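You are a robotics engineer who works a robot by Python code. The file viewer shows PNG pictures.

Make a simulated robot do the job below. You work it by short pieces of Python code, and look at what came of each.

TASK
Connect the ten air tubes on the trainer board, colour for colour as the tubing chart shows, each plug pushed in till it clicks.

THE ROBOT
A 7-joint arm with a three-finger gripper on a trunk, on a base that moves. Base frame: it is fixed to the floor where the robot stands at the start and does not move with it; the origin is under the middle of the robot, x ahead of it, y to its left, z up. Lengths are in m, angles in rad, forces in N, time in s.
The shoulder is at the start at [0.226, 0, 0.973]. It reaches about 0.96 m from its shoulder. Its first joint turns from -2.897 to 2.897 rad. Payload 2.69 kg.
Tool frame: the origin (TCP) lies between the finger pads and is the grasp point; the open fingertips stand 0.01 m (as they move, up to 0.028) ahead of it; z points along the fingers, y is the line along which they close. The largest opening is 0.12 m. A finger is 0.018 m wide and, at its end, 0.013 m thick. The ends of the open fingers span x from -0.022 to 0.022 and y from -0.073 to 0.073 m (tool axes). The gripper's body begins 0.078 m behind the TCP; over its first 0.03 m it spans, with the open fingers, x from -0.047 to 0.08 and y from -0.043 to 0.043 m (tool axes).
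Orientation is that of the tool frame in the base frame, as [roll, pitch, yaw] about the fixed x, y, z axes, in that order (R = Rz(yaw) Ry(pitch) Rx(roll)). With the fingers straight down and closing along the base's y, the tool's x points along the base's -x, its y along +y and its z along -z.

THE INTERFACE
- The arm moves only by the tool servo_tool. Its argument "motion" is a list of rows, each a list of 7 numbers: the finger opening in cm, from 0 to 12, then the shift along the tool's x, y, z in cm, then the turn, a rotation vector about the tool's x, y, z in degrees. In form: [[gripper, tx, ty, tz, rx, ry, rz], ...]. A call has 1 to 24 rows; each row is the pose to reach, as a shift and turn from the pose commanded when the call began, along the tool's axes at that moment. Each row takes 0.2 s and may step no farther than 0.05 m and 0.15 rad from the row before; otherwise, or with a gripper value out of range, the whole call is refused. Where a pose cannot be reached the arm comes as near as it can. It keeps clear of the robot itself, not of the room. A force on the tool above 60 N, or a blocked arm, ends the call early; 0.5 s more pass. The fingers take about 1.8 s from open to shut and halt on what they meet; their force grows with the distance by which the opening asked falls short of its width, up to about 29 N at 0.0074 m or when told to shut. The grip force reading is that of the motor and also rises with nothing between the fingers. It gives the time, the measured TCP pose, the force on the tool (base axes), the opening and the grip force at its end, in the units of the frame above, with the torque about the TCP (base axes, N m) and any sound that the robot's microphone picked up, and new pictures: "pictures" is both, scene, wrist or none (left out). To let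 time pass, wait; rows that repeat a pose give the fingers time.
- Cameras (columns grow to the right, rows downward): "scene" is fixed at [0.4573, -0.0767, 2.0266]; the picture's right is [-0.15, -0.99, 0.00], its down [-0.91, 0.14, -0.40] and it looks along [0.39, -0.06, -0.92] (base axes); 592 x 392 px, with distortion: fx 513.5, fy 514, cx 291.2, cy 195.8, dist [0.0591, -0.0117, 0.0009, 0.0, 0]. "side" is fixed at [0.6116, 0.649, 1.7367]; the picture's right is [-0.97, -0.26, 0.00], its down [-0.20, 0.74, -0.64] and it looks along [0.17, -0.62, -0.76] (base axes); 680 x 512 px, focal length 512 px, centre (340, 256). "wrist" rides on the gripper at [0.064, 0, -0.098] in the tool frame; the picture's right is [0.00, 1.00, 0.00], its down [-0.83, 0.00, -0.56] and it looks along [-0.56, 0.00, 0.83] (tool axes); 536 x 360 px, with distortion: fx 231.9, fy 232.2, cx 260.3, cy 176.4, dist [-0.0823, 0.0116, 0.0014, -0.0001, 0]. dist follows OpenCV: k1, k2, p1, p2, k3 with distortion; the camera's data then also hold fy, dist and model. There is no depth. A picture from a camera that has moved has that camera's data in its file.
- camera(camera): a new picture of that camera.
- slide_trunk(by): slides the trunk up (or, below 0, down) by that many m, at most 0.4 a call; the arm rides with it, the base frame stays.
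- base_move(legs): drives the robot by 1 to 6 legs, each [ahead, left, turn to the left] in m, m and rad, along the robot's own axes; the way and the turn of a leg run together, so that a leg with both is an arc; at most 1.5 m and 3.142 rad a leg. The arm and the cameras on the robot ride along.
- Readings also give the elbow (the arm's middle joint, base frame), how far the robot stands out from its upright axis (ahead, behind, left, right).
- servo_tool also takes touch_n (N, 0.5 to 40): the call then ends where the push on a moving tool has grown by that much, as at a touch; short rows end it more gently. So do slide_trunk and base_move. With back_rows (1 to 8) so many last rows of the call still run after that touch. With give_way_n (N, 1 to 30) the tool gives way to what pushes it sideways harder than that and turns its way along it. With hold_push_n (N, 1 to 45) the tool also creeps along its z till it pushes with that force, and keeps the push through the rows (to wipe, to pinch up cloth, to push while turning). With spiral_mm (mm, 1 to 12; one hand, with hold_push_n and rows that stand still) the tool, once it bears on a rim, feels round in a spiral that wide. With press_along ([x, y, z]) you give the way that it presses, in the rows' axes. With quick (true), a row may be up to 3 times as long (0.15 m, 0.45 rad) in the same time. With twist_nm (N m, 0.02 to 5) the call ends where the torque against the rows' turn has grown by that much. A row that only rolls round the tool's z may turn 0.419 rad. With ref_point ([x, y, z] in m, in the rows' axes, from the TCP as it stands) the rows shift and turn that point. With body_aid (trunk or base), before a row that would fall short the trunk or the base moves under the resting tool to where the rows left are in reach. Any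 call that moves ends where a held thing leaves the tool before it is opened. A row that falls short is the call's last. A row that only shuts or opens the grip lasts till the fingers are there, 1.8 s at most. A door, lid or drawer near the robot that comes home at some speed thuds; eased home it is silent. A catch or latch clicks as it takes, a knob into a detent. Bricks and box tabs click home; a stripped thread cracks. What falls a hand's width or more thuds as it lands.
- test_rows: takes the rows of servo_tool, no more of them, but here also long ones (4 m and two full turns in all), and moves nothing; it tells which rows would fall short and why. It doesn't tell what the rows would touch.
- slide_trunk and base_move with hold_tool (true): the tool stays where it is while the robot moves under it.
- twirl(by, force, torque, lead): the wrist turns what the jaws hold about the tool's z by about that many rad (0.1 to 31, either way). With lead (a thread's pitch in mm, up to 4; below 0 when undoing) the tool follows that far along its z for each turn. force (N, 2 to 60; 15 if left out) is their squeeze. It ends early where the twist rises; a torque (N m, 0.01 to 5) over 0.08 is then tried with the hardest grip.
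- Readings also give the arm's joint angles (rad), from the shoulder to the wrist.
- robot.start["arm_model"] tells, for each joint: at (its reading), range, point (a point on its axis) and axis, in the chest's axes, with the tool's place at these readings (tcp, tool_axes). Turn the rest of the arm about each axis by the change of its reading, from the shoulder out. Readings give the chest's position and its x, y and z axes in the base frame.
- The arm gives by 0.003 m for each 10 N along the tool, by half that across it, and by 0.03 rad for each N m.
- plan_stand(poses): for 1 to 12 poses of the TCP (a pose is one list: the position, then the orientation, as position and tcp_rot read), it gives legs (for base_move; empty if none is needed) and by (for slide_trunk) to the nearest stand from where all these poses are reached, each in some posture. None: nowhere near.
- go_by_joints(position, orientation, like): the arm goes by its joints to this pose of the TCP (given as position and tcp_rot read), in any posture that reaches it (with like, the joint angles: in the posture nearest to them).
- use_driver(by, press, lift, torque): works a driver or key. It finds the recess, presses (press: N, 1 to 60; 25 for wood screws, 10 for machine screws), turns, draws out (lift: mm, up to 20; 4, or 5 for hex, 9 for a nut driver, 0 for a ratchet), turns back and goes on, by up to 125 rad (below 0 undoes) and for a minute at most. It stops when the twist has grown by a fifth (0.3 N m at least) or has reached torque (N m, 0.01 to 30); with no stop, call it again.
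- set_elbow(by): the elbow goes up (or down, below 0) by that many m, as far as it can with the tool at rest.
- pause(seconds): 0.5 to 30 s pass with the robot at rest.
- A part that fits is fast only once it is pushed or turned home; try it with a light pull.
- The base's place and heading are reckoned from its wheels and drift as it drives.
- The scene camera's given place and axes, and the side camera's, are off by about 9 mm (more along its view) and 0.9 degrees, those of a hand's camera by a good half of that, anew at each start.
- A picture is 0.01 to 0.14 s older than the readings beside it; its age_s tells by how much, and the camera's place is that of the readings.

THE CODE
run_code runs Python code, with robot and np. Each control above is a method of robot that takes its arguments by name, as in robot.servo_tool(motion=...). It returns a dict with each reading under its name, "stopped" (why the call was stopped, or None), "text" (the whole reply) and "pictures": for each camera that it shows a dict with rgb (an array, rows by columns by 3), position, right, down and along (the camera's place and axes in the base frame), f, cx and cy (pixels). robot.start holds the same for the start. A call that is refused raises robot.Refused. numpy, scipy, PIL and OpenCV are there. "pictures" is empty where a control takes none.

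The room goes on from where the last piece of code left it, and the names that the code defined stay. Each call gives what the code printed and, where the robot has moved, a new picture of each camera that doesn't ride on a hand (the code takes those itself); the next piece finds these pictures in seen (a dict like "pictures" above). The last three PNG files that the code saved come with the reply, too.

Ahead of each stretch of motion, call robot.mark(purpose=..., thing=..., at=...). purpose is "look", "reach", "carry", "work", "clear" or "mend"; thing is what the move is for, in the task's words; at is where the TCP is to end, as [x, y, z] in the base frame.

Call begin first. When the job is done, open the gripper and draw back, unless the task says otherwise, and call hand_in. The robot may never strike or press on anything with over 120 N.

Request:
begin()

```text
The code runs in /workdir/runs/start0.
clock: 0.0
position: [0.3899, 0.3088, 1.1132]
tcp_rot: [3.142, 0.001, -3.14]
ft_force: [-0.1, 1.3, 0.5]
wrist_torque: [-0.02, 0.01, -0.01]
opening: 0.1202
finger_force: 0.1
joint angles: [0.019, 2.103, -0.908, 1.761, -0.848, 2.011, -1.045]
elbow: [0.5263, 0.0229, 1.1719]
trunk travel left (down, up): [-0.55, 0.063]
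robot x, y, heading: [-0.0006, 0.0015, -0.001]
stands out: [0.602, 0.306, 0.39, 0.306]
chest position: [0.1265, 0.0, 0.972]
chest axes: [[1.0, 0.0, 0.0], [0.0, 1.0, 0.0], [0.0, 0.0, 1.0]]
at 0 s; pictures: scene, side
```

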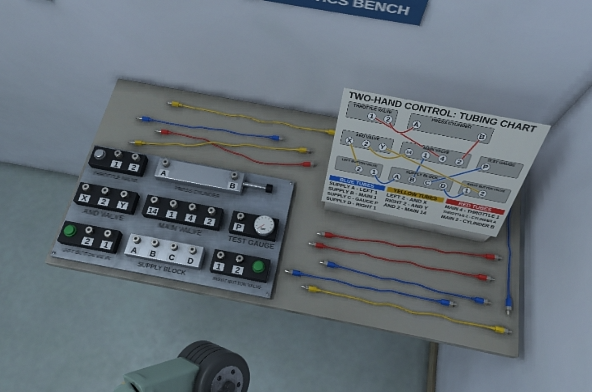

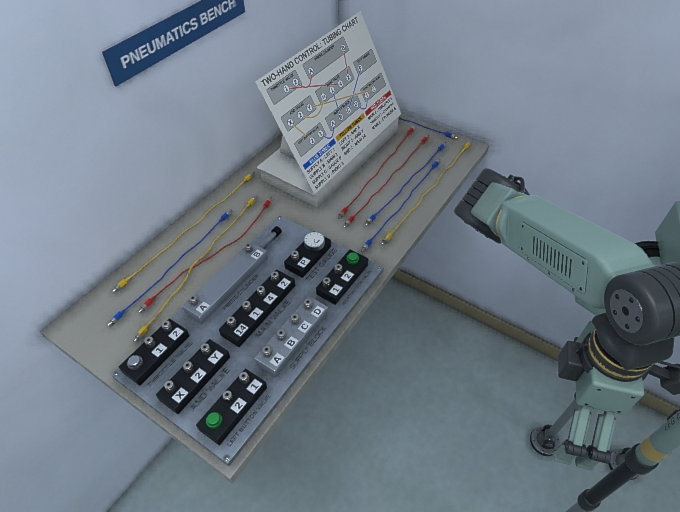

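```python
import numpy as np, cv2, json
from PIL import Image
print(robot.start.keys())
for k,v in robot.start.items():
    if k!='pictures': print(k, v)
for k,v in robot.start['pictures'].items():
    print(k, {a:(b if a!='rgb' else b.shape) for a,b in v.items()})
def up(rgb, box, s, name):
    x0,y0,x1,y1=box
    im=cv2.resize(np.ascontiguousarray(rgb[y0:y1,x0:x1]),None,fx=s,fy=s,interpolation=cv2.INTER_CUBIC)
    Image.fromarray(im).save(name)
sc=robot.start['pictures']['scene']; sd=robot.start['pictures']['side']
up(sc['rgb'],(310,75,560,245),5,'chart.png')
up(sc['rgb'],(40,70,350,310),4,'board.png')
w=robot.camera(camera='wrist')
print({a:(b if a!='rgb' else b.shape) for a,b in w['pictures']['wrist'].items()})
up(w['pictures']['wrist']['rgb'],(0,0,536,360),2,'wrist.png')
```

```text
dict_keys(['stopped', 'text', 'clock', 'position', 'tcp_rot', 'ft_force', 'wrist_torque', 'opening', 'finger_force', 'joint angles', 'elbow', 'trunk travel left (down, up)', 'robot x, y, heading', 'stands out', 'chest position', 'chest axes', 'pictures', 'arm_model'])
stopped None
text clock: 0.0
position: [0.3899, 0.3088, 1.1132]
tcp_rot: [3.142, 0.001, -3.14]
ft_force: [-0.1, 1.3, 0.5]
wrist_torque: [-0.02, 0.01, -0.01]
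opening: 0.1202
finger_force: 0.1
joint angles: [0.019, 2.103, -0.908, 1.761, -0.848, 2.011, -1.045]
elbow: [0.5263, 0.0229, 1.1719]
trunk travel left (down, up): [-0.55, 0.063]
robot x, y, heading: [-0.0006, 0.0015, -0.001]
stands out: [0.602, 0.306, 0.39, 0.306]
chest position: [0.1265, 0.0, 0.972]
chest axes: [[1.0, 0.0, 0.0], [0.0, 1.0, 0.0], [0.0, 0.0, 1.0]]
clock 0.0
position [0.3899, 0.3088, 1.1132]
tcp_rot [3.142, 0.001, -3.14]
ft_force [-0.1, 1.3, 0.5]
wrist_torque [-0.02, 0.01, -0.01]
opening 0.1202
finger_force 0.1
joint angles [0.019, 2.103, -0.908, 1.761, -0.848, 2.011, -1.045]
elbow [0.5263, 0.0229, 1.1719]
trunk travel left (down, up) [-0.55, 0.063]
robot x, y, heading [-0.0006, 0.0015, -0.001]
stands out [0.602, 0.306, 0.39, 0.306]
chest position [0.1265, 0.0, 0.972]
chest axes [[1.0, 0.0, 0.0], [0.0, 1.0, 0.0], [0.0, 0.0, 1.0]]
arm_model {'at': [0.01937, 2.10312, -0.90722, 1.76016, -0.84823, 2.00992, -1.04528], 'range': [[-2.86234, 2.86234], [-1.15192, 2.16421], [-2.56563, 2.56563], [0.03491, 2.56563], [-2.86234, 2.86234], [-2.00713, 2.00713], [-3.00197, 3.00197]], 'point': [[0.1, 0.0, 0.1], [0.1, 0.0, 0.0], [0.193, -0.0018, 0.0548], [0.3996, 0.022, 0.2014], [0.3752, 0.1168, 0.2716], [0.264, 0.3084, 0.3758], [0.264, 0.3085, 0.3058]], 'axis': [[0.0, 0.0, -1.0], [-0.0194, -0.9998, 0.0], [0.8615, -0.0167, 0.5075], [-0.4117, -0.6081, 0.6788], [-0.4542, 0.7826, 0.4257], [-0.8649, -0.5019, 0.0], [-0.0003, 0.0005, -1.0]], 'slides': [False, False, False, False, False, False, False], 'tcp': [0.264, 0.3085, 0.1404], 'tool_axes': [[-1.0, -0.0003, 0.0003], [-0.0003, 1.0, 0.0005], [-0.0003, 0.0005, -1.0]]}
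scene {'position': array([ 0.4573, -0.0767,  2.0266]), 'right': array([-0.1525, -0.9883,  0.    ]), 'down': array([-0.9067,  0.1399, -0.3979]), 'along': array([ 0.3932, -0.0607, -0.9174]), 'f': 513.5, 'cx': 291.2, 'cy': 195.8, 'fy': 514.0, 'dist': array([ 0.0591, -0.0117,  0.0009,  0.    ,  0.    ]), 'model': 'radial', 'age_s': 0.021, 'rgb': (392, 592, 3)}
wrist {'position': array([0.3258, 0.3084, 1.2127]), 'right': array([-6.2e-03,  1.0e+00,  9.0e-04]), 'down': array([0.8317, 0.0046, 0.5552]), 'along': array([ 0.5552,  0.0043, -0.8317]), 'f': 231.9, 'cx': 260.3, 'cy': 176.4, 'fy': 232.2, 'dist': array([-0.0823,  0.0116,  0.0014, -0.0001,  0.    ]), 'model': 'radial', 'age_s': 0.048, 'rgb': (360, 536, 3)}
side {'position': array([0.6116, 0.649 , 1.7367]), 'right': array([-0.9665, -0.2569,  0.    ]), 'down': array([-0.1964,  0.739 , -0.6444]), 'along': array([ 0.1655, -0.6228, -0.7647]), 'f': 512.0, 'cx': 340.0, 'cy': 256.0, 'age_s': 0.053, 'rgb': (512, 680, 3)}
{'position': array([0.3258, 0.3084, 1.2127]), 'right': array([-6.2e-03,  1.0e+00,  9.0e-04]), 'down': array([0.8317, 0.0046, 0.5552]), 'along': array([ 0.5552,  0.0043, -0.8317]), 'f': 231.9, 'cx': 260.3, 'cy': 176.4, 'fy': 232.2, 'dist': array([-0.0823,  0.0116,  0.0014, -0.0001,  0.    ]), 'model': 'radial', 'age_s': 0.048, 'rgb': (360, 536, 3)}
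at 0 s; pictures: chart.png, board.png, wrist.png
```

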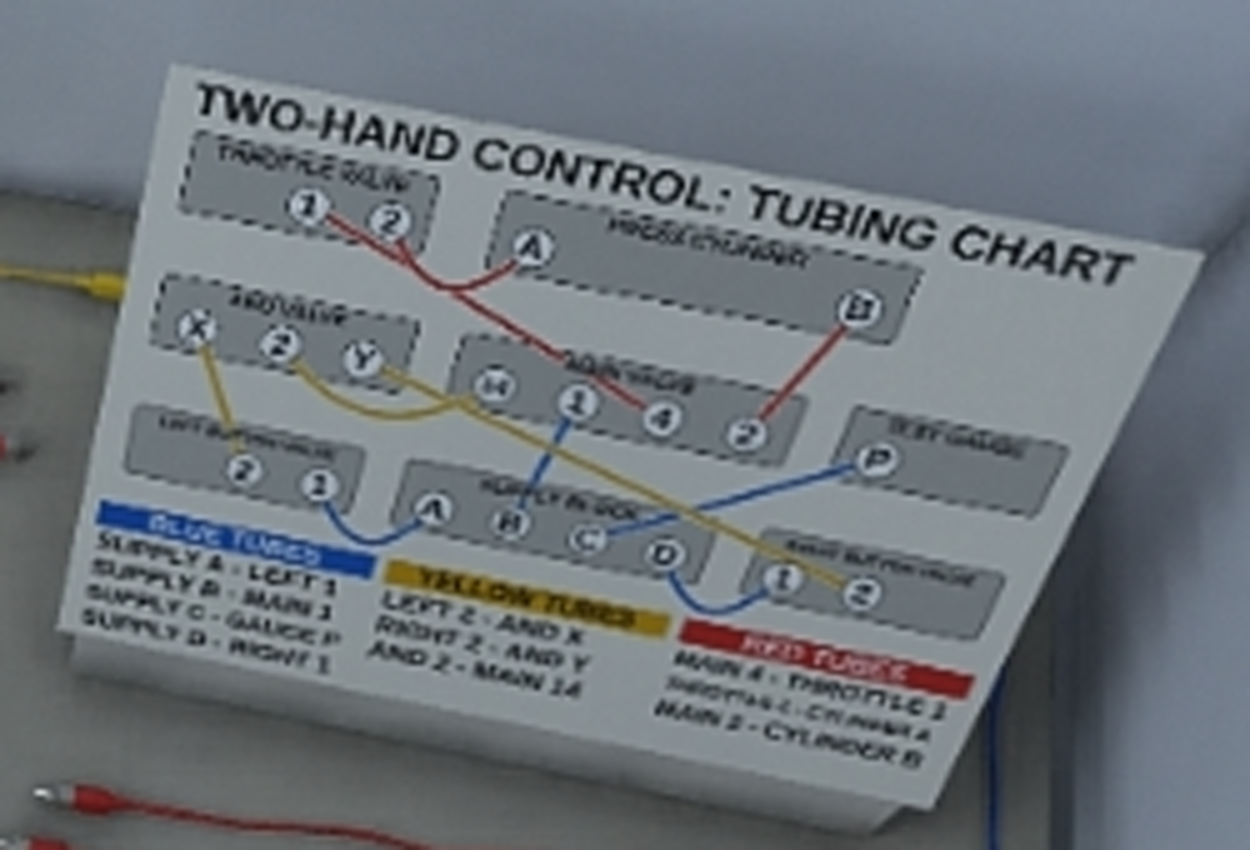

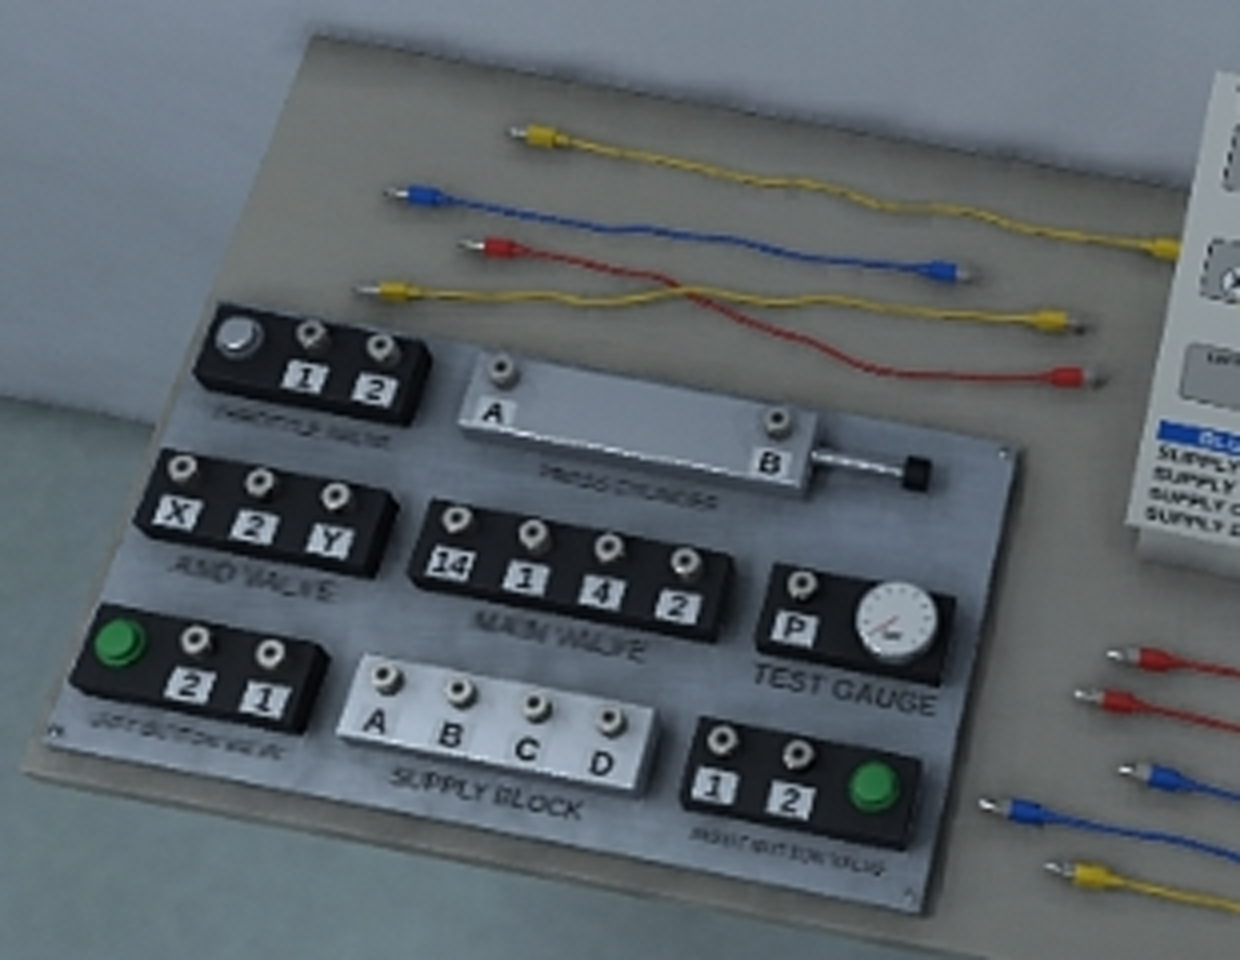

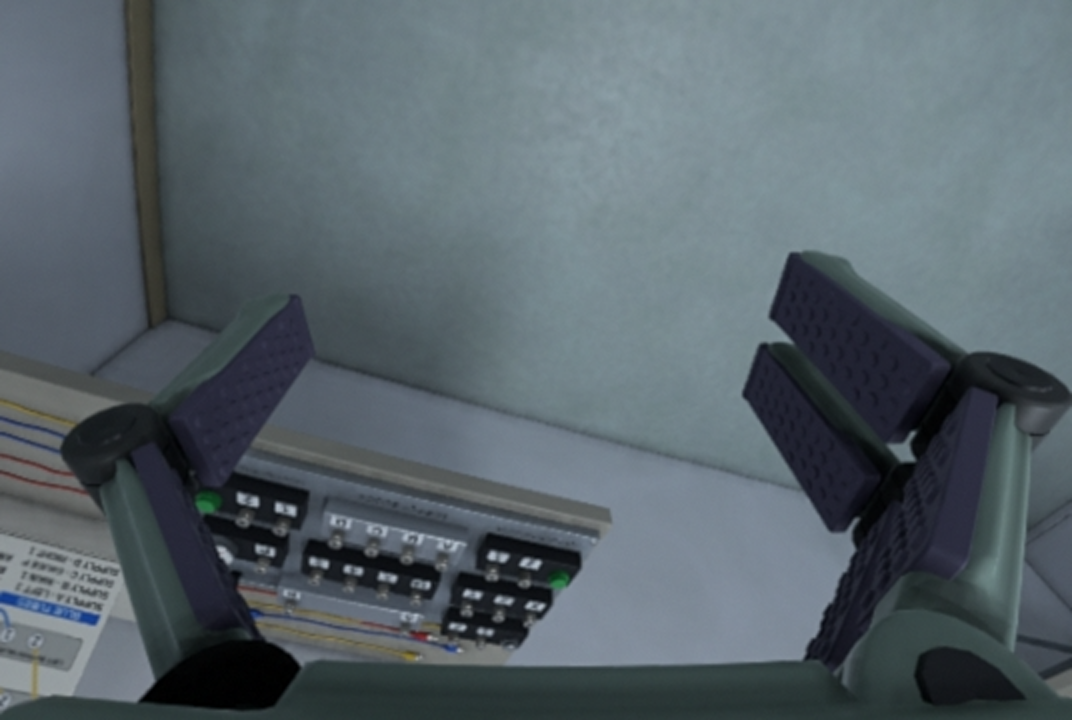

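```python
up(sd['rgb'],(90,190,400,480),4,'side_board.png')
up(sd['rgb'],(240,0,500,270),4,'side_right.png')
up(sc['rgb'],(270,200,540,370),4,'scene_right.png')
```

```text
at 0 s; pictures: side_board.png, side_right.png, scene_right.png
```

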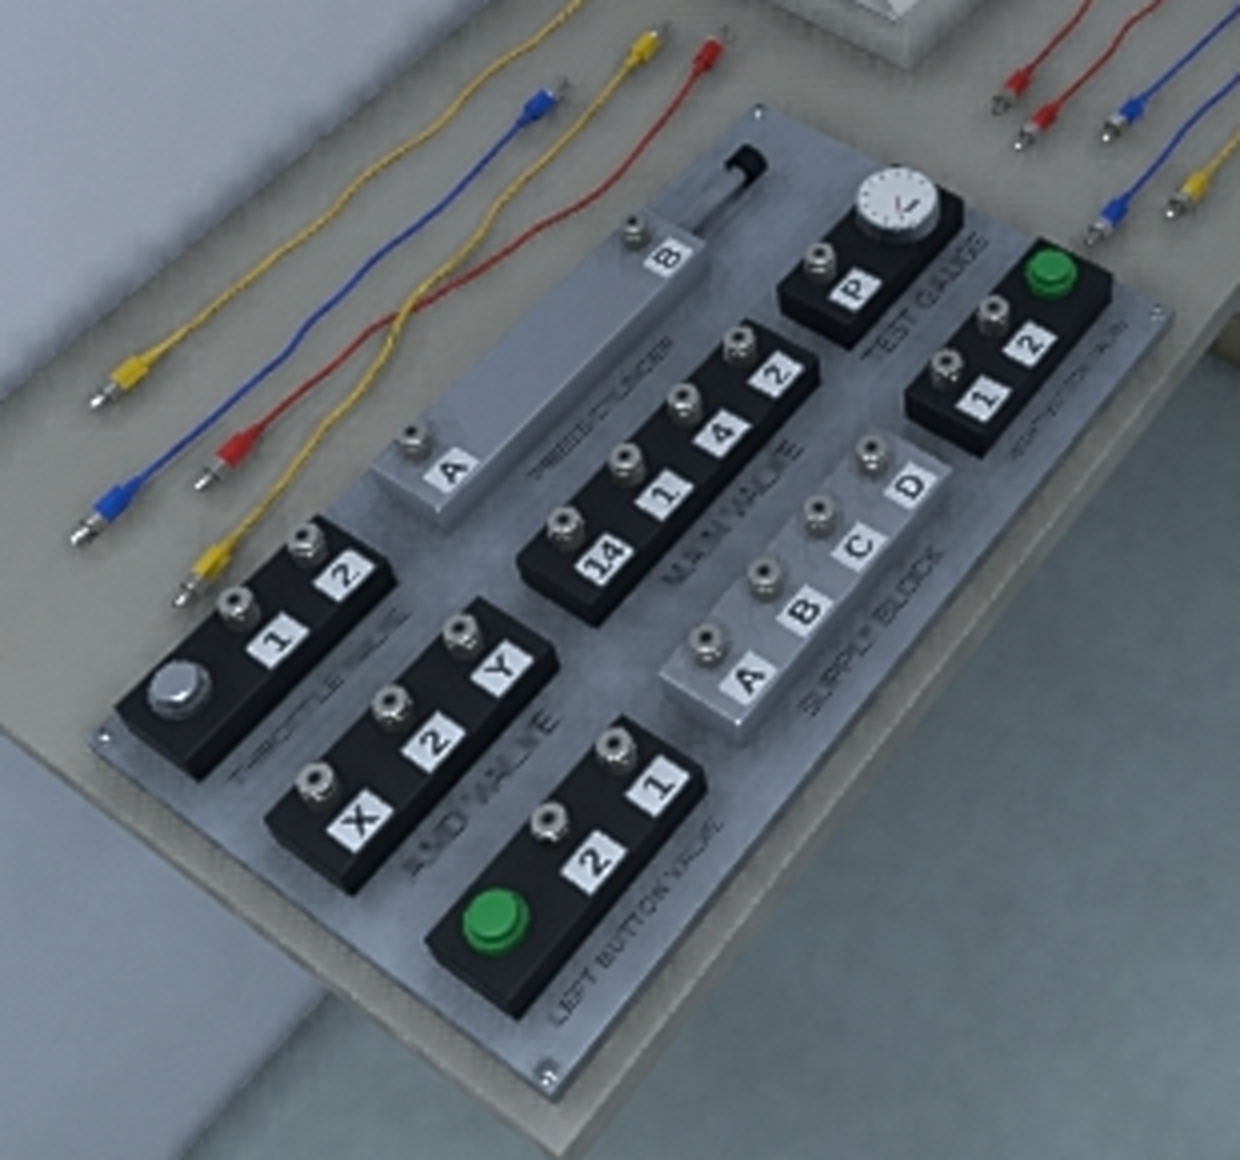

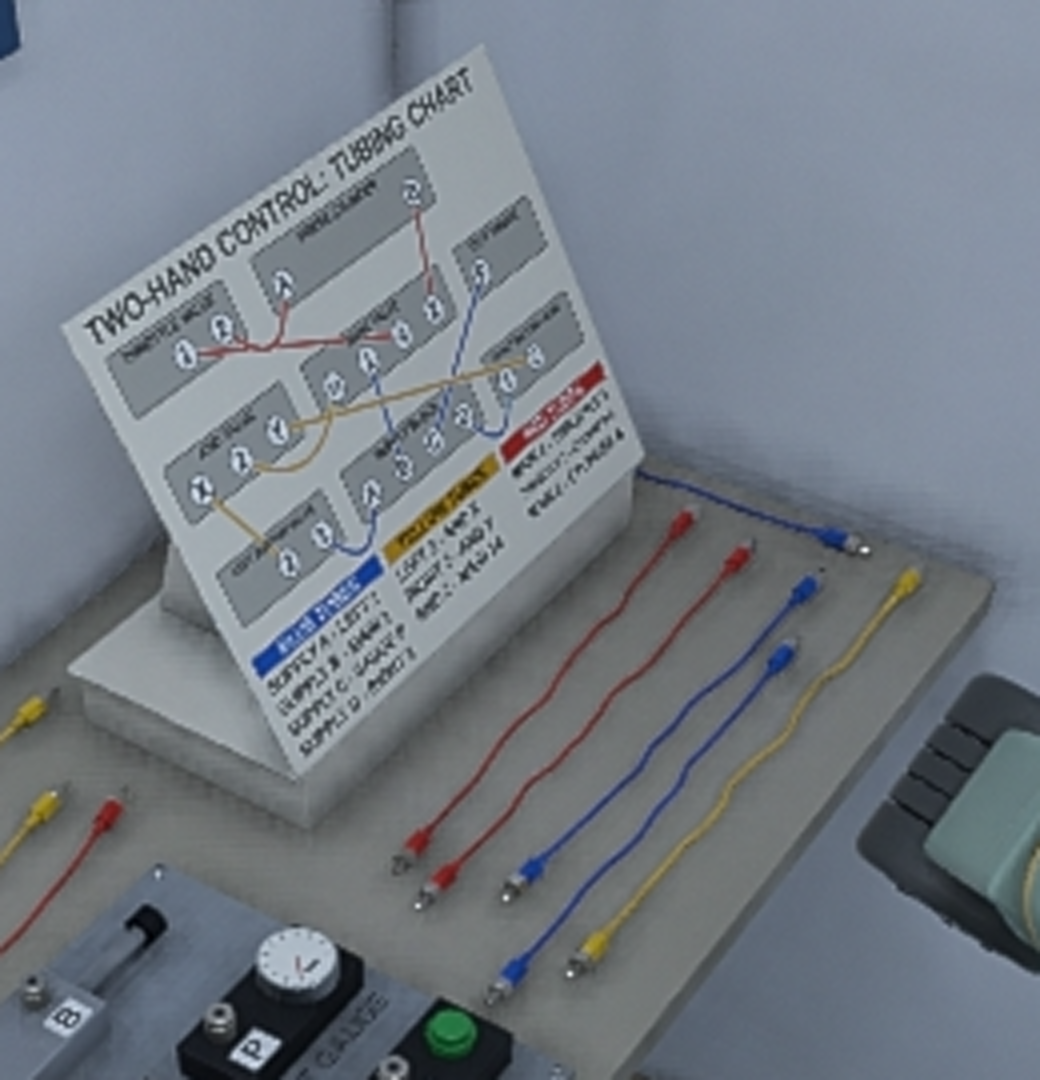

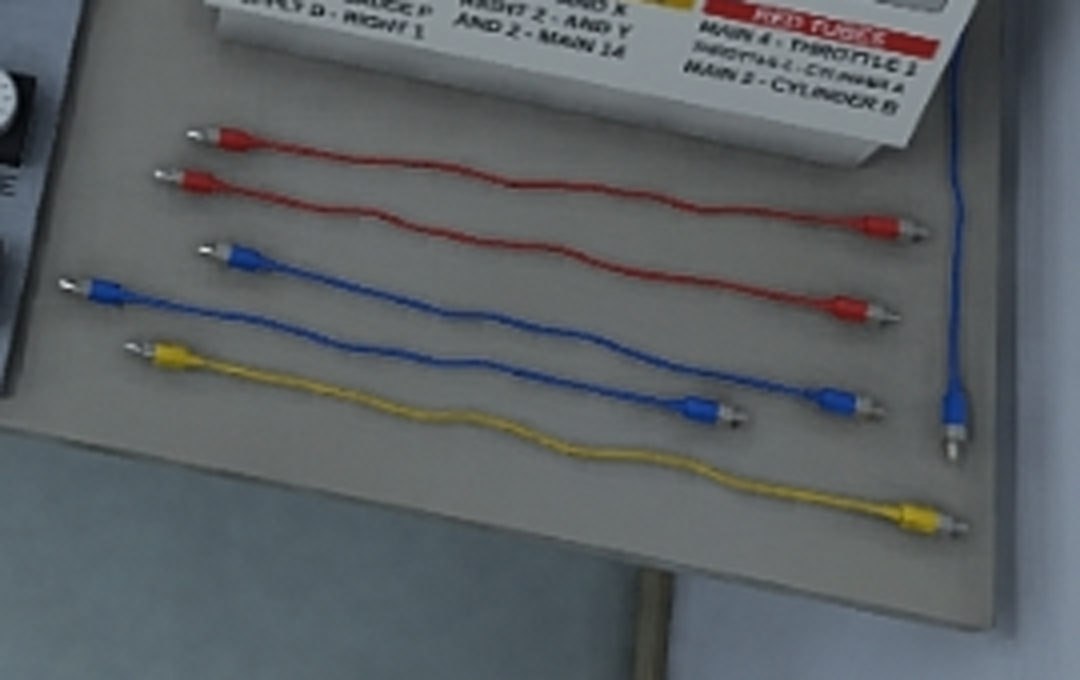

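```python
from scipy.spatial.transform import Rotation as Rot
from scipy.optimize import least_squares
def Kd(c):
    K=np.array([[c['f'],0,c['cx']],[0,c.get('fy',c['f']),c['cy']],[0,0,1.]])
    return K,np.array(c.get('dist',np.zeros(5)),float)
def Rc(c):
    M=np.array([c['right'],c['down'],c['along']]).T
    u,s,vt=np.linalg.svd(M); return u@vt
def ray(c,uv):
    K,d=Kd(c)
    p=cv2.undistortPointsIter(np.array([[uv]],float),K,d,None,None,(3,50,1e-9))[0,0]
    v=Rc(c)@np.array([p[0],p[1],1.]); return np.array(c['position']),v/np.linalg.norm(v)
def proj(c,P):
    K,d=Kd(c); P=np.atleast_2d(P).astype(float)
    q=(P-c['position'])@Rc(c)
    return cv2.projectPoints(q,np.zeros(3),np.zeros(3),K,d)[0][:,0]
def tri(obs):
    A=np.zeros((3,3));b=np.zeros(3)
    rs=[ray(c,uv) for c,uv in obs]
    for o,v in rs:
        M=np.eye(3)-np.outer(v,v);A+=M;b+=M@o
    P=np.linalg.solve(A,b)
    return P,[np.linalg.norm(np.cross(P-o,v)) for o,v in rs]
def onz(c,uv,z):
    o,v=ray(c,uv); return o+v*(z-o[2])/v[2]
def un(p,x0,y0,s): return ((p[0]+.5)/s-.5+x0,(p[1]+.5)/s-.5+y0)
pS={'T1':(311,331),'T2':(380,345),'CA':(501,368),'CB':(777,418),'AX':(181,466),'A2':(259,481),'AY':(335,494),'M14':(456,517),'M1':(532,532),'M4':(608,546),'M2':(685,560),'GP':(801,582),'L2':(195,638),'L1':(270,652),'SA':(384,675),'SB':(459,689),'SC':(536,704),'SD':(610,719),'R1':(721,738),'R2':(797,753)}
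pD={'T1':(235,602),'T2':(305,539),'CA':(412,436),'CB':(633,228),'AX':(315,779),'A2':(390,702),'AY':(461,631),'M14':(564,523),'M1':(625,460),'M4':(683,400),'M2':(739,342),'GP':(819,258),'L2':(549,820),'L1':(614,746),'SA':(706,642),'SB':(764,576),'SC':(819,513),'SD':(871,452),'R1':(946,364),'R2':(992,311)}
pS={k:un(v,40,70,4) for k,v in pS.items()}; pD={k:un(v,90,190,4) for k,v in pD.items()}
np.set_printoptions(precision=4,suppress=True,linewidth=150)
P0={}
for k in pS:
    P,e=tri([(sc,pS[k]),(sd,pD[k])]);P0[k]=P;print(k,P,np.round(e,4))
# plug bodies
bS={'y1a':un((541,136),40,70,4),'b1a':un((421,195),40,70,4),'r1a':un((500,248),40,70,4),'y2a':un((394,291),40,70,4),'y1b':un((1163,249),40,70,4),'b1b':un((942,271),40,70,4),'y2b':un((1050,320),40,70,4),'r1b':un((1069,377),40,70,4),
'r2a':un((234,139),270,200,4),'r3a':un((198,181),270,200,4),'b2a':un((244,258),270,200,4),'b3a':un((105,291),270,200,4),'y3a':un((171,356),270,200,4),
'r2b':un((881,227),270,200,4),'r3b':un((850,309),270,200,4),'b2b':un((838,403),270,200,4),'b3b':un((700,410),270,200,4),'y3b':un((920,518),270,200,4),'b4a':un((954,408),270,200,4)}
bD={'y1a':un((130,373),90,190,4),'b1a':un((114,503),90,190,4),'r1a':un((235,450),90,190,4),'y2a':un((210,563),90,190,4),'y1b':un((31,711),240,0,4),'b1b':un((540,104),90,190,4),'y2b':un((645,46),90,190,4),'r1b':un((709,54),90,190,4),
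'r2a':un((416,843),240,0,4),'r3a':un((442,879),240,0,4),'b2a':un((530,870),240,0,4),'b3a':un((514,971),240,0,4),'y3a':un((595,946),240,0,4),
'r2b':un((683,522),240,0,4),'r3b':un((738,559),240,0,4),'b2b':un((805,589),240,0,4),'b3b':un((783,657),240,0,4),'y3b':un((908,581),240,0,4),'b4a':un((833,539),240,0,4)}
B0={}
for k in bS:
    P,e=tri([(sc,bS[k]),(sd,bD[k])]);B0[k]=P;print(k,P,np.round(e,4))
for n,a,b in [('tableFL',(46,262),(232,478)),('tableBL',(118,78),(41,332)),('tableFR',(518,357),(489,147)),('chartTL',(344,88),(255,82)),('chartTR',(551,125),(360,11)),('chartBL',(321,201),(314,194)),('chartBR',(496,236),(401,114))]:
    print(n,tri([(sc,a),(sd,b)]))
```

```text
T1 [1.1064 0.2539 0.8959] [0.0146 0.0146]
T2 [1.0909 0.213  0.8953] [0.0144 0.0144]
CA [1.0673 0.1419 0.892 ] [0.013 0.013]
CB [ 1.0114 -0.0212  0.8875] [0.0117 0.0117]
AX [1.0233 0.3296 0.9028] [0.0139 0.0139]
A2 [1.0084 0.2856 0.9005] [0.0133 0.0133]
AY [0.9936 0.2424 0.8987] [0.0136 0.0136]
M14 [0.9701 0.1734 0.8965] [0.0125 0.0125]
M1 [0.9551 0.1301 0.8948] [0.0118 0.0118]
M4 [0.9404 0.0868 0.8932] [0.0114 0.0114]
M2 [0.9255 0.0428 0.8917] [0.0111 0.0111]
GP [ 0.9023 -0.0234  0.8909] [0.0102 0.0102]
L2 [0.9137 0.3217 0.9042] [0.0125 0.0125]
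L1 [0.8998 0.2808 0.9021] [0.0122 0.0122]
SA [0.8786 0.2187 0.8977] [0.0111 0.0111]
SB [0.8643 0.1773 0.8964] [0.0108 0.0108]
SC [0.8502 0.135  0.8935] [0.0102 0.0102]
SD [0.8355 0.094  0.8935] [0.0094 0.0094]
R1 [0.8139 0.0323 0.8954] [0.0094 0.0094]
R2 [ 0.7998 -0.0093  0.8931] [0.0087 0.0087]
y1a [1.2631 0.1134 0.8439] [0.0148 0.0148]
b1a [1.2249 0.1938 0.848 ] [0.0156 0.0156]
r1a [1.1806 0.146  0.8448] [0.0141 0.0141]
y2a [1.1564 0.2146 0.8485] [0.0141 0.0141]
y1b [ 1.1219 -0.2855  0.8398] [0.0097 0.0097]
b1b [ 1.1252 -0.1383  0.8408] [0.0115 0.0115]
y2b [ 1.0801 -0.2028  0.8403] [0.0101 0.0101]
r1b [ 1.0391 -0.2084  0.8377] [0.0096 0.0096]
r2a [ 0.8422 -0.2272  0.8424] [0.0076 0.0076]
r3a [ 0.8191 -0.2009  0.8428] [0.0077 0.0077]
b2a [ 0.7679 -0.2192  0.8454] [0.0072 0.0072]
b3a [ 0.7594 -0.1346  0.8477] [0.0079 0.0079]
y3a [ 0.717  -0.1665  0.8467] [0.007 0.007]
r2b [ 0.7356 -0.5976  0.8382] [0.004 0.004]
r3b [ 0.6904 -0.5646  0.8382] [0.004 0.004]
b2b [ 0.6391 -0.5409  0.8394] [0.0033 0.0033]
b3b [ 0.6448 -0.4611  0.842 ] [0.0046 0.0046]
y3b [ 0.5706 -0.5653  0.8415] [0.0033 0.0033]
b4a [ 0.6273 -0.6055  0.8376] [0.0032 0.0032]
tableFL (array([0.867 , 0.436 , 0.8524]), [np.float64(0.014247840603683266), np.float64(0.014247840603683233)])
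tableBL (array([1.3725, 0.2629, 0.8322]), [np.float64(0.018818964585035975), np.float64(0.018818964585036287)])
tableFR (array([ 0.5082, -0.5913,  0.8272]), [np.float64(0.0038560017358497713), np.float64(0.003856001735849741)])
chartTL (array([ 1.0577, -0.2815,  1.1301]), [np.float64(0.007695160707701647), np.float64(0.00769516070770156)])
chartTR (array([ 0.9118, -0.6717,  1.1275]), [np.float64(0.0037566958246515528), np.float64(0.00375669582465139)])
chartBL (array([ 0.9142, -0.2203,  0.8862]), [np.float64(0.006942678445710388), np.float64(0.006942678445710442)])
chartBR (array([ 0.7698, -0.6077,  0.8806]), [np.float64(0.00500905158182116), np.float64(0.005009051581821347)])
at 0 s; pictures: none, as the robot has not moved
```

```python
import os
print(os.cpu_count())
w0=w['pictures']['wrist']
up(w0['rgb'],(80,220,320,340),6,'w0.png')
up(sd['rgb'],(440,150,680,512),4,'side_robot.png')
up(w0['rgb'],(350,110,536,340),5,'w0f.png')
print(proj(sd,[[0.226,0,0.973],[0.5263,0.0229,1.1719],[0.39,0.3088,1.1132],[0.39,0.3088,1.35],[0,0,0.2]]))
try:
    import numba; print('numba')
except Exception as e: print(e)
try:
    import matplotlib; print('mpl')
except Exception as e: print(e)
```

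```text
2
[[638.7521 304.8819]
 [494.1987 204.0303]
 [576.8061 408.2724]
 [667.8681 300.9103]
 [602.4953 474.5014]]
No module named 'numba'
No module named 'matplotlib'
at 0 s; pictures: w0.png, side_robot.png, w0f.png
```

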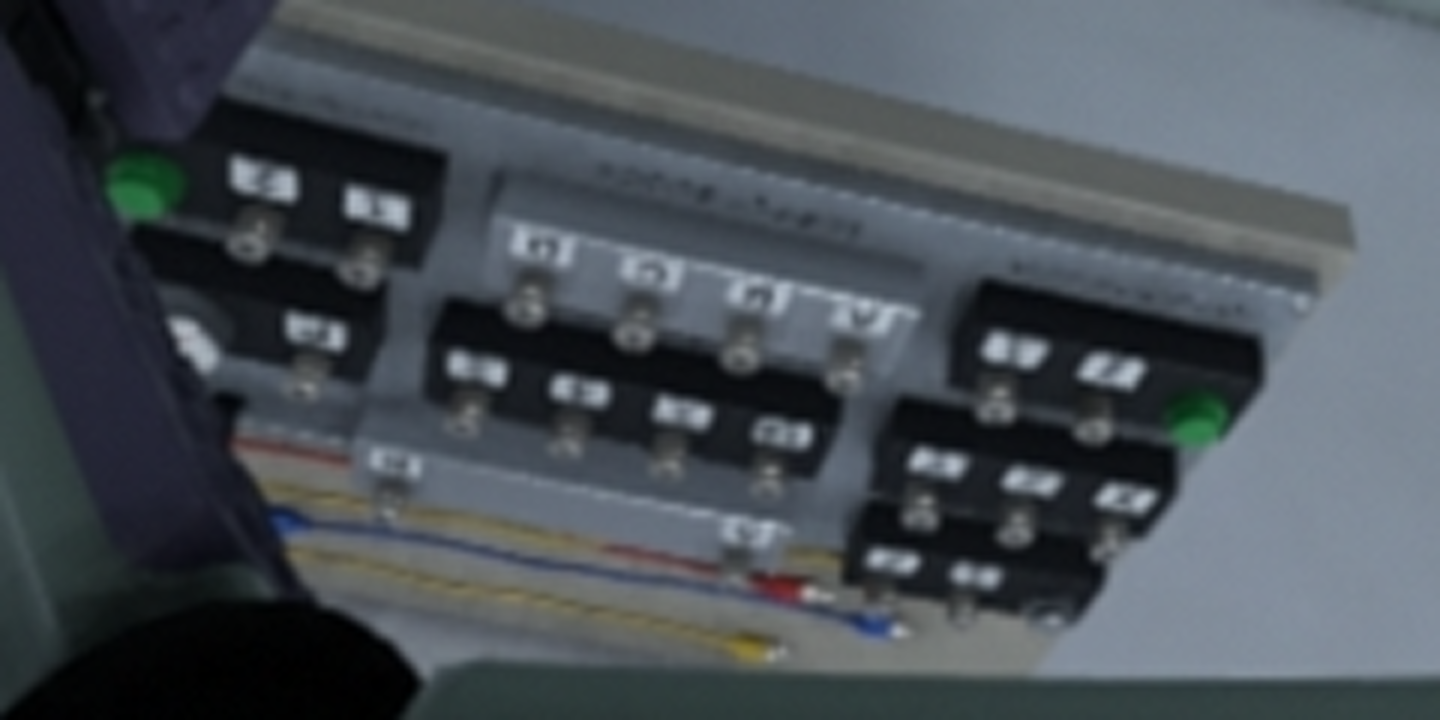

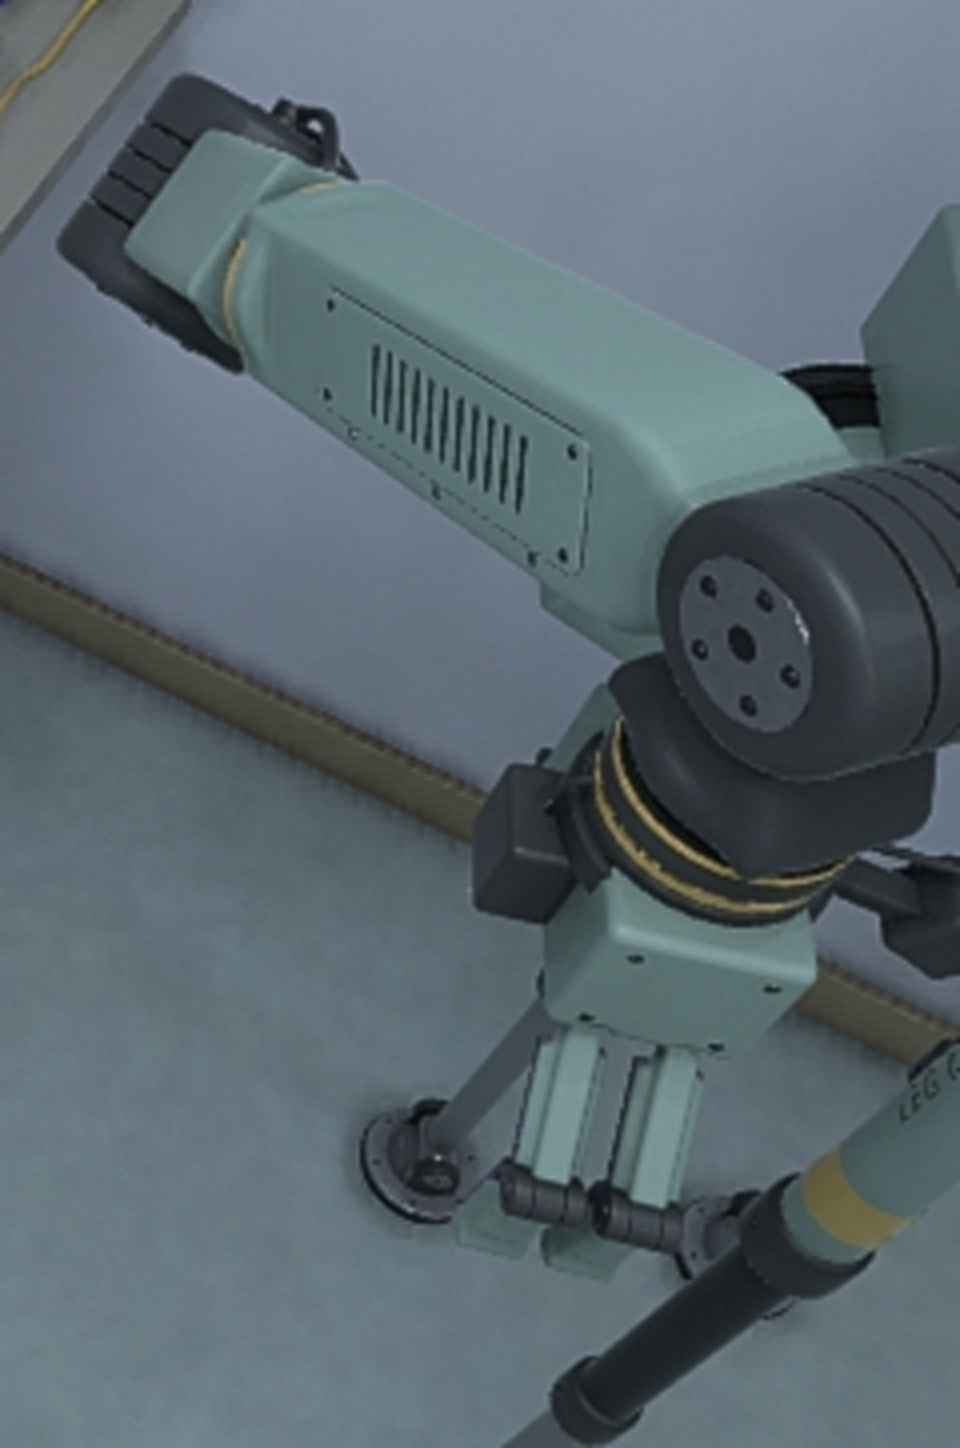

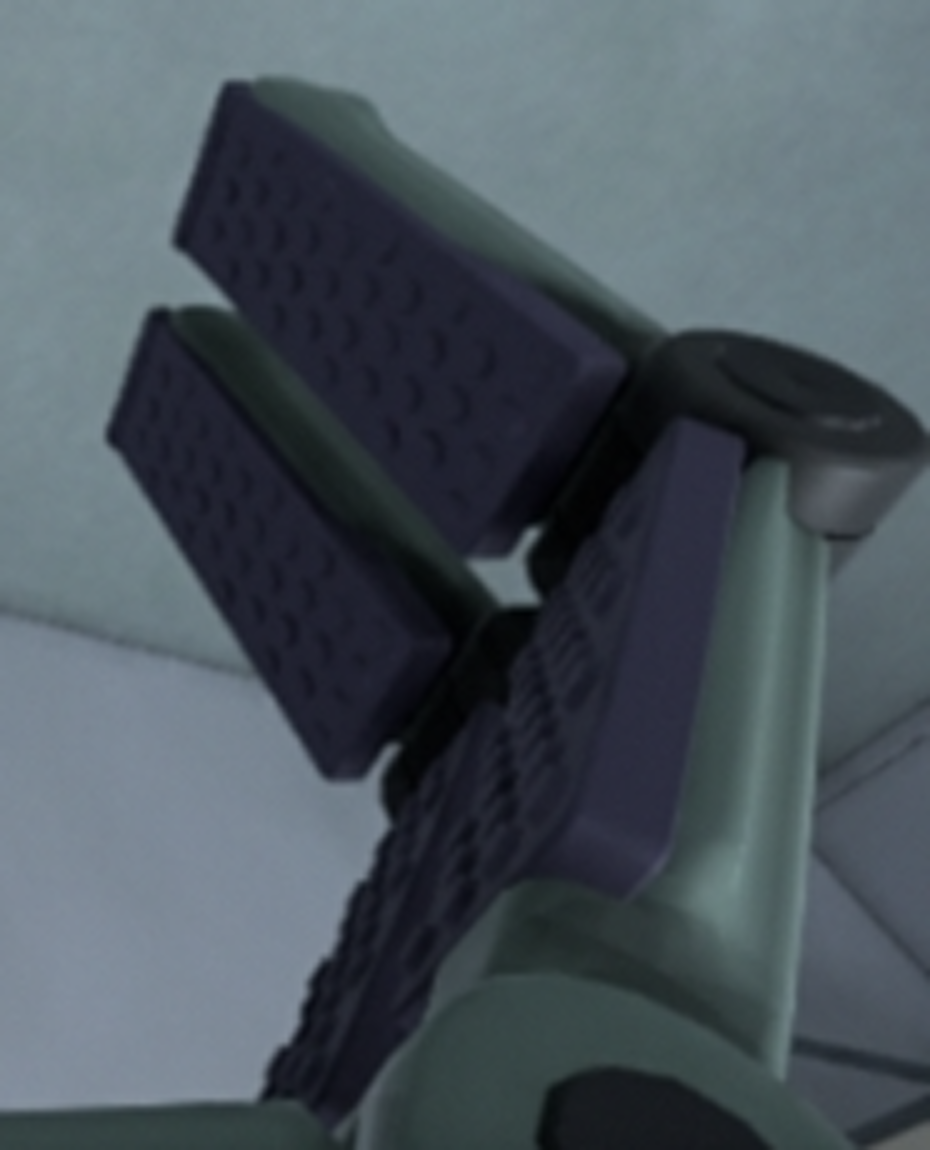

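```python
pW={'R2':(253,238),'R1':(361,266),'SD':(528,304),'SC':(635,330),'SB':(741,352),'SA':(845,374),'L1':(996,406),'L2':(1094,427),'GP':(305,384),'M2':(465,418),'M4':(567,440),'M1':(668,461),'M14':(768,481),'AY':(922,514),'A2':(1016,530),'AX':(1108,546),'CB':(389,506),'T1':(962,612)}
pW={k:un(v,80,220,6) for k,v in pW.items()}
bW={'r1a':un((783,590),80,220,6),'b1a':un((875,626),80,220,6),'y1a':un((750,649),80,220,6),'b1b':un((285,520),80,220,6)}
def adj(c,p):
    c2=dict(c); R=Rot.from_rotvec(p[3:6]).as_matrix()@Rc(c)
    c2['position']=np.array(c['position'])+p[:3]; c2['right'],c2['down'],c2['along']=R.T
    return c2
pk=list(P0); bk=list(B0)
def unpack(x):
    cs=[adj(sc,x[0:6]),adj(sd,x[6:12]),adj(w0,x[12:18])]
    zp,zb=x[18:20]
    P={k:np.r_[x[20+2*i:22+2*i],zp] for i,k in enumerate(pk)}
    B={k:np.r_[x[60+2*i:62+2*i],zb] for i,k in enumerate(bk)}
    return cs,P,B
def res(x):
    cs,P,B=unpack(x); r=[]
    for c,o1,o2,s in zip(cs,[pS,pD,pW],[bS,bD,bW],[.3,.3,.5]):
        r+=list(((proj(c,np.array([P[k] for k in o1]))-np.array(list(o1.values())))/s).ravel())
        r+=list(((proj(c,np.array([B[k] for k in o2]))-np.array(list(o2.values())))/(1.5*s)).ravel())
    for i,(a,b) in enumerate([(.007,.012),(.007,.012),(.004,.007)]):
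        r+=list(x[6*i:6*i+3]/a)+list(x[6*i+3:6*i+6]/b)
    return np.array(r)
x0=np.r_[np.zeros(18),.89,.84,np.concatenate([P0[k][:2] for k in pk]),np.concatenate([B0[k][:2] for k in bk])]
s=least_squares(res,x0); cs,P1,B1=unpack(s.x)
print(np.sqrt(np.mean(s.fun**2)), s.x[:18].reshape(3,6), s.x[18:20])
cov=np.linalg.inv(s.jac.T@s.jac); print('sd',np.sqrt(np.diag(cov))[18:24])
v=P1['L2']-P1['R2']; th=np.arctan2(-v[0],v[1]); print('board yaw',np.degrees(th))
RB=Rot.from_euler('z',th).as_matrix()
for k in pk: print(k,P1[k],RB.T@P1[k])
for k in bk: print(k,B1[k],RB.T@B1[k])
SC,SD=cs[0],cs[1]
# finger pads in tool frame
wt=dict(w0); wt['position']=np.array([0.064,0,-0.098]); wt['right']=np.array([0,1.,0]); wt['down']=np.array([-0.832,0,-0.555]); wt['along']=np.array([-0.555,0,0.832])
def ony(c,uv,y):
    o,v=ray(c,uv); return o+v*(y-o[1])/v[1]
for p in [(226,84),(174,242),(590,345),(468,555),(152,310),(108,436),(405,625),(325,778)]:
    print(p,ony(wt,un(p,350,110,5),0.06))
for p in [(299,296),(314,353),(190,425),(222,483)]:
    print(p,ony(wt,un(p,0,0,2),-0.06))
```

```text
0.5359452364799453 [[-0.006   0.0021 -0.0043 -0.0176  0.0086  0.0081]
 [-0.0046  0.0025  0.0102 -0.0025 -0.0055 -0.0039]
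 [ 0.0035 -0.0015 -0.0019 -0.0087 -0.0039 -0.0017]] [0.8813 0.8363]
sd [0.0061 0.0066 0.0071 0.005  0.007  0.005 ]
board yaw -19.355671729851423
T1 [1.1042 0.2429 0.8813] [0.9613 0.5951 0.8813]
T2 [1.0884 0.2013 0.8813] [0.9602 0.5507 0.8813]
CA [1.0635 0.1296 0.8813] [0.9605 0.4748 0.8813]
CB [ 1.0058 -0.0344  0.8813] [0.9604 0.3009 0.8813]
AX [1.0229 0.3189 0.8813] [0.8594 0.6399 0.8813]
A2 [1.0069 0.2741 0.8813] [0.8591 0.5923 0.8813]
AY [0.9912 0.2302 0.8813] [0.8589 0.5457 0.8813]
M14 [0.9667 0.1602 0.8813] [0.8589 0.4716 0.8813]
M1 [0.9511 0.1164 0.8813] [0.8587 0.4251 0.8813]
M4 [0.9357 0.0727 0.8813] [0.8588 0.3787 0.8813]
M2 [0.9203 0.0285 0.8813] [0.8589 0.3319 0.8813]
GP [ 0.897  -0.0385  0.8813] [0.8591 0.261  0.8813]
L2 [0.9115 0.3104 0.8813] [0.7571 0.5949 0.8813]
L1 [0.8968 0.2686 0.8813] [0.7571 0.5506 0.8813]
SA [0.8741 0.2056 0.8813] [0.7565 0.4837 0.8813]
SB [0.8593 0.1636 0.8813] [0.7565 0.4392 0.8813]
SC [0.8444 0.1212 0.8813] [0.7565 0.3942 0.8813]
SD [0.8296 0.0795 0.8813] [0.7564 0.3499 0.8813]
R1 [0.8082 0.0162 0.8813] [0.7572 0.2831 0.8813]
R2 [ 0.7936 -0.0254  0.8813] [0.7571 0.2391 0.8813]
y1a [1.2592 0.1021 0.8363] [1.1542 0.5137 0.8363]
b1a [1.2225 0.1826 0.8363] [1.0929 0.5774 0.8363]
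r1a [1.1765 0.1343 0.8363] [1.0655 0.5167 0.8363]
y2a [1.1537 0.2032 0.8363] [1.0211 0.5741 0.8363]
y1b [ 1.1173 -0.3     0.8363] [1.1536 0.0872 0.8363]
b1b [ 1.1203 -0.1516  0.8363] [1.1072 0.2283 0.8363]
y2b [ 1.075  -0.217   0.8363] [1.0862 0.1515 0.8363]
r1b [ 1.0327 -0.2219  0.8363] [1.0479 0.1329 0.8363]
r2a [ 0.8359 -0.244   0.8363] [0.8696 0.0468 0.8363]
r3a [ 0.8126 -0.2177  0.8363] [0.8388 0.0639 0.8363]
b2a [ 0.7615 -0.2375  0.8363] [0.7972 0.0283 0.8363]
b3a [ 0.7529 -0.1527  0.8363] [0.761  0.1055 0.8363]
y3a [ 0.7098 -0.1849  0.8363] [0.731  0.0608 0.8363]
r2b [ 0.729  -0.6172  0.8363] [ 0.8923 -0.3407  0.8363]
r3b [ 0.6832 -0.5841  0.8363] [ 0.8382 -0.3247  0.8363]
b2b [ 0.6313 -0.5611  0.8363] [ 0.7816 -0.3202  0.8363]
b3b [ 0.6373 -0.4817  0.8363] [ 0.7609 -0.2433  0.8363]
y3b [ 0.5623 -0.5877  0.8363] [ 0.7253 -0.3681  0.8363]
b4a [ 0.6195 -0.6257  0.8363] [ 0.7919 -0.385   0.8363]
(226, 84) [ 0.027   0.06   -0.0023]
(174, 242) [ 0.0107  0.06   -0.0021]
(590, 345) [ 0.0288  0.06   -0.0461]
(468, 555) [ 0.0121  0.06   -0.0461]
(152, 310) [ 0.003   0.06   -0.0021]
(108, 436) [-0.0134  0.06   -0.0017]
(405, 625) [ 0.0039  0.06   -0.0447]
(325, 778) [-0.0123  0.06   -0.0456]
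(299, 296) [ 0.0088 -0.06    0.0127]
(314, 353) [-0.0092 -0.06    0.012 ]
(190, 425) [ 0.0086 -0.06   -0.0383]
(222, 483) [-0.0071 -0.06   -0.0381]
at 0 s; pictures: none, as the robot has not moved
```

```python
AM=robot.start['arm_model']
q_at=np.array(AM['at']); q_rng=np.array(AM['range']); J_p=np.array(AM['point']); J_a=np.array(AM['axis']); J_a/=np.linalg.norm(J_a,axis=1)[:,None]
T_at=np.eye(4); M=np.array(AM['tool_axes']).T; u,_,vt=np.linalg.svd(M); T_at[:3,:3]=u@vt; T_at[:3,3]=AM['tcp']
def rv(v): return Rot.from_rotvec(v).as_matrix()
def mk(R,p):
    T=np.eye(4);T[:3,:3]=R;T[:3,3]=p;return T
def fk(q,full=False):
    T=np.eye(4);pts=[];axs=[]
    for i in range(7):
        pts.append(T[:3,:3]@J_p[i]+T[:3,3]);axs.append(T[:3,:3]@J_a[i])
        R=cv2.Rodrigues(J_a[i]*(q[i]-q_at[i]))[0]
        T=T@mk(R,J_p[i]-R@J_p[i])
    return (T@T_at,np.array(pts),np.array(axs)) if full else T@T_at
def ik(Tt,q0,it=60,qpref=None):
    q=np.array(q0,float)
    for k in range(it):
        T,p,a=fk(q,True)
        e=np.r_[Tt[:3,3]-T[:3,3],0.3*cv2.Rodrigues(Tt[:3,:3]@T[:3,:3].T)[0].ravel()]
        J=np.vstack([np.cross(a,T[:3,3]-p).T,0.3*a.T])
        mid=q_rng.mean(1);h=(q_rng[:,1]-q_rng[:,0])/2;z=(q-mid)/h
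        g=-0.3*z**7
        Jp=J.T@np.linalg.inv(J@J.T+1e-4*np.eye(6))
        dq=Jp@e+((np.eye(7)-Jp@J)@g if k<it-15 else 0)
        dq*=min(1,0.3/max(1e-9,abs(dq).max()))
        q=np.clip(q+dq,q_rng[:,0],q_rng[:,1])
    return q,np.linalg.norm(e)
def Rdown(yaw,tilt=0):
    # tool x (camera side) points to azimuth yaw; tilt>0: fingers lean towards the camera side
    x=np.array([np.cos(yaw),np.sin(yaw),0]);z=np.array([0,0,-1.]);y=np.cross(z,x)
    return np.array([x,y,z]).T@rv([0,tilt,0])
qs=np.array(robot.start['joint angles'])
for S in [(0.42,0.2),(0.50,0.33)]:
  ch=np.array([S[0]-0.1,S[1],1.03])
  print('shoulder',S)
  for n,p in [('r2a',(0.87,0.047,.86)),('b4a',(.79,-.385,.86)),('R2',(.757,.239,.93)),('SC',(.757,.394,.93)),('CB',(.96,.3,.93)),('T1',(.96,.595,.93)),('AX',(.859,.64,.93)),('y1a',(1.154,.514,.86))]:
    q,e=ik(mk(Rdown(np.pi),np.array(p)-ch),qs)
    print(n,np.round(q,2),round(e,4),'elbow',np.round(fk(q,True)[1][3]+ch,2))
q,e=ik(mk(Rdown(np.pi/2),np.array([.87,.047,.86])-[.32,.2,1.03]),qs);print(q,e)
```

```text
shoulder (0.42, 0.2)
r2a [ 1.28  1.73 -1.51  1.89 -1.4   1.58 -2.53] 0.0 elbow [ 0.55 -0.13  1.09]
b4a [ 1.39  1.65 -1.51  0.76 -1.56  1.67 -3.  ] 0.229 elbow [ 0.52 -0.15  1.06]
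R2 [ 1.09  1.83 -1.27  2.28 -1.18  1.63 -1.9 ] 0.0 elbow [ 0.61 -0.09  1.13]
SC [ 0.59  1.84 -1.33  2.13 -1.22  1.63 -1.57] 0.0 elbow [0.73 0.04 1.13]
CB [ 0.61  1.83 -1.49  1.54 -1.31  1.66 -2.19] 0.0 elbow [0.72 0.03 1.13]
T1 [-0.19  1.82 -1.62  0.87 -1.35  1.69 -2.08] 0.0 elbow [0.76 0.3  1.12]
AX [-0.18  1.83 -1.58  1.19 -1.32  1.66 -1.77] 0.0 elbow [0.76 0.3  1.12]
y1a [-0.16  1.64 -1.51  0.48 -1.6   1.56 -2.5 ] 0.0635 elbow [0.77 0.29 1.06]
shoulder (0.5, 0.33)
r2a [ 1.62  1.7  -1.49  1.92 -1.42  1.61 -2.83] 0.0 elbow [ 0.52 -0.03  1.08]
b4a [ 1.27  1.66 -1.31  0.17 -1.8   1.74 -3.  ] 0.3457 elbow [ 0.64 -0.    1.07]
R2 [ 1.64  1.79 -1.15  2.47 -1.11  1.65 -2.25] 0.0 elbow [ 0.51 -0.02  1.12]
SC [ 1.08  1.82 -1.15  2.49 -1.09  1.61 -1.67] 0.0 elbow [0.69 0.04 1.13]
CB [ 1.05  1.82 -1.4   1.88 -1.28  1.65 -2.27] 0.0 elbow [0.7  0.05 1.13]
T1 [ 0.32  1.84 -1.48  1.62 -1.3   1.65 -1.82] 0.0 elbow [0.84 0.26 1.13]
AX [ 0.24  1.84 -1.42  1.84 -1.27  1.64 -1.52] 0.0 elbow [0.84 0.28 1.13]
y1a [ 0.16  1.7  -1.63  0.87 -1.43  1.61 -2.43] 0.0 elbow [0.86 0.31 1.08]
[ 1.2833  1.7587 -1.5374  1.8868 -1.3818  1.544  -0.9667] 1.2719202621569003e-16
at 0 s; pictures: none, as the robot has not moved
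```

```python
LOG=[]; VIEWS=[]
def pose(r): return mk(Rot.from_euler('xyz',r['tcp_rot']).as_matrix(),np.array(r['position']))
def keep(r,tag=''):
    global last
    last=r; LOG.append({k:v for k,v in r.items() if k!='pictures'})
    if r.get('pictures') and 'wrist' in r['pictures']:
        VIEWS.append(dict(c=r['pictures']['wrist'],T=pose(r),tag=tag,op=r['opening']))
    return r
robot.mark(purpose='reach',thing='red tube',at=[0.66,0.31,1.16])
r=keep(robot.base_move(legs=[[0.27,0.0,0.0]])); print(r['text'])
r=keep(robot.slide_trunk(by=0.05)); print(r['text'])
r=robot.camera(camera='wrist'); print(r.keys()); print(r['text'])
keep(r,'s1')
up(r['pictures']['wrist']['rgb'],(0,0,536,360),2.5,'wrist.png')
```

```text
clock: 2.1
position: [0.6538, 0.3086, 1.1132]
tcp_rot: [3.142, 0.001, -3.139]
ft_force: [0.7, 0.1, 0.1]
wrist_torque: [0.02, 0.01, 0.0]
opening: 0.1202
finger_force: 0.1
joint angles: [0.019, 2.103, -0.908, 1.759, -0.848, 2.011, -1.045]
elbow: [0.7912, 0.021, 1.1751]
trunk travel left (down, up): [-0.55, 0.063]
robot x, y, heading: [0.2617, 0.0005, -0.0]
stands out: [0.602, 0.306, 0.39, 0.306]
chest position: [0.3902, 0.0005, 0.9737]
chest axes: [[1.0, 0.0006, -0.0002], [-0.0006, 1.0, 0.0], [0.0002, 0.0, 1.0]]
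clock: 3.4
position: [0.6552, 0.3092, 1.1638]
tcp_rot: [3.142, 0.001, -3.14]
ft_force: [-0.5, -0.1, 0.0]
wrist_torque: [0.01, 0.03, 0.03]
opening: 0.1202
finger_force: 0.1
joint angles: [0.019, 2.103, -0.908, 1.759, -0.848, 2.011, -1.045]
elbow: [0.7901, 0.0221, 1.224]
trunk travel left (down, up): [-0.6, 0.013]
robot x, y, heading: [0.2658, 0.0005, -0.001]
stands out: [0.602, 0.306, 0.39, 0.306]
chest position: [0.3907, -0.0002, 1.0224]
chest axes: [[1.0, 0.0006, -0.0001], [-0.0006, 1.0, 0.0], [0.0001, 0.0, 1.0]]
dict_keys(['stopped', 'text', 'taken', 'pictures'])
taken
Traceback (most recent call last):
  File "code7", line 14, in <module>
    keep(r,'s1')
    ~~~~^^^^^^^^
  File "code7", line 8, in keep
    VIEWS.append(dict(c=r['pictures']['wrist'],T=pose(r),tag=tag,op=r['opening']))
                                                 ~~~~^^^
  File "code7", line 3, in pose
    def pose(r): return mk(Rot.from_euler('xyz',r['tcp_rot']).as_matrix(),np.array(r['position']))
                                                ~^^^^^^^^^^^
KeyError: 'tcp_rot'
at 3 s; pictures: scene, side
```

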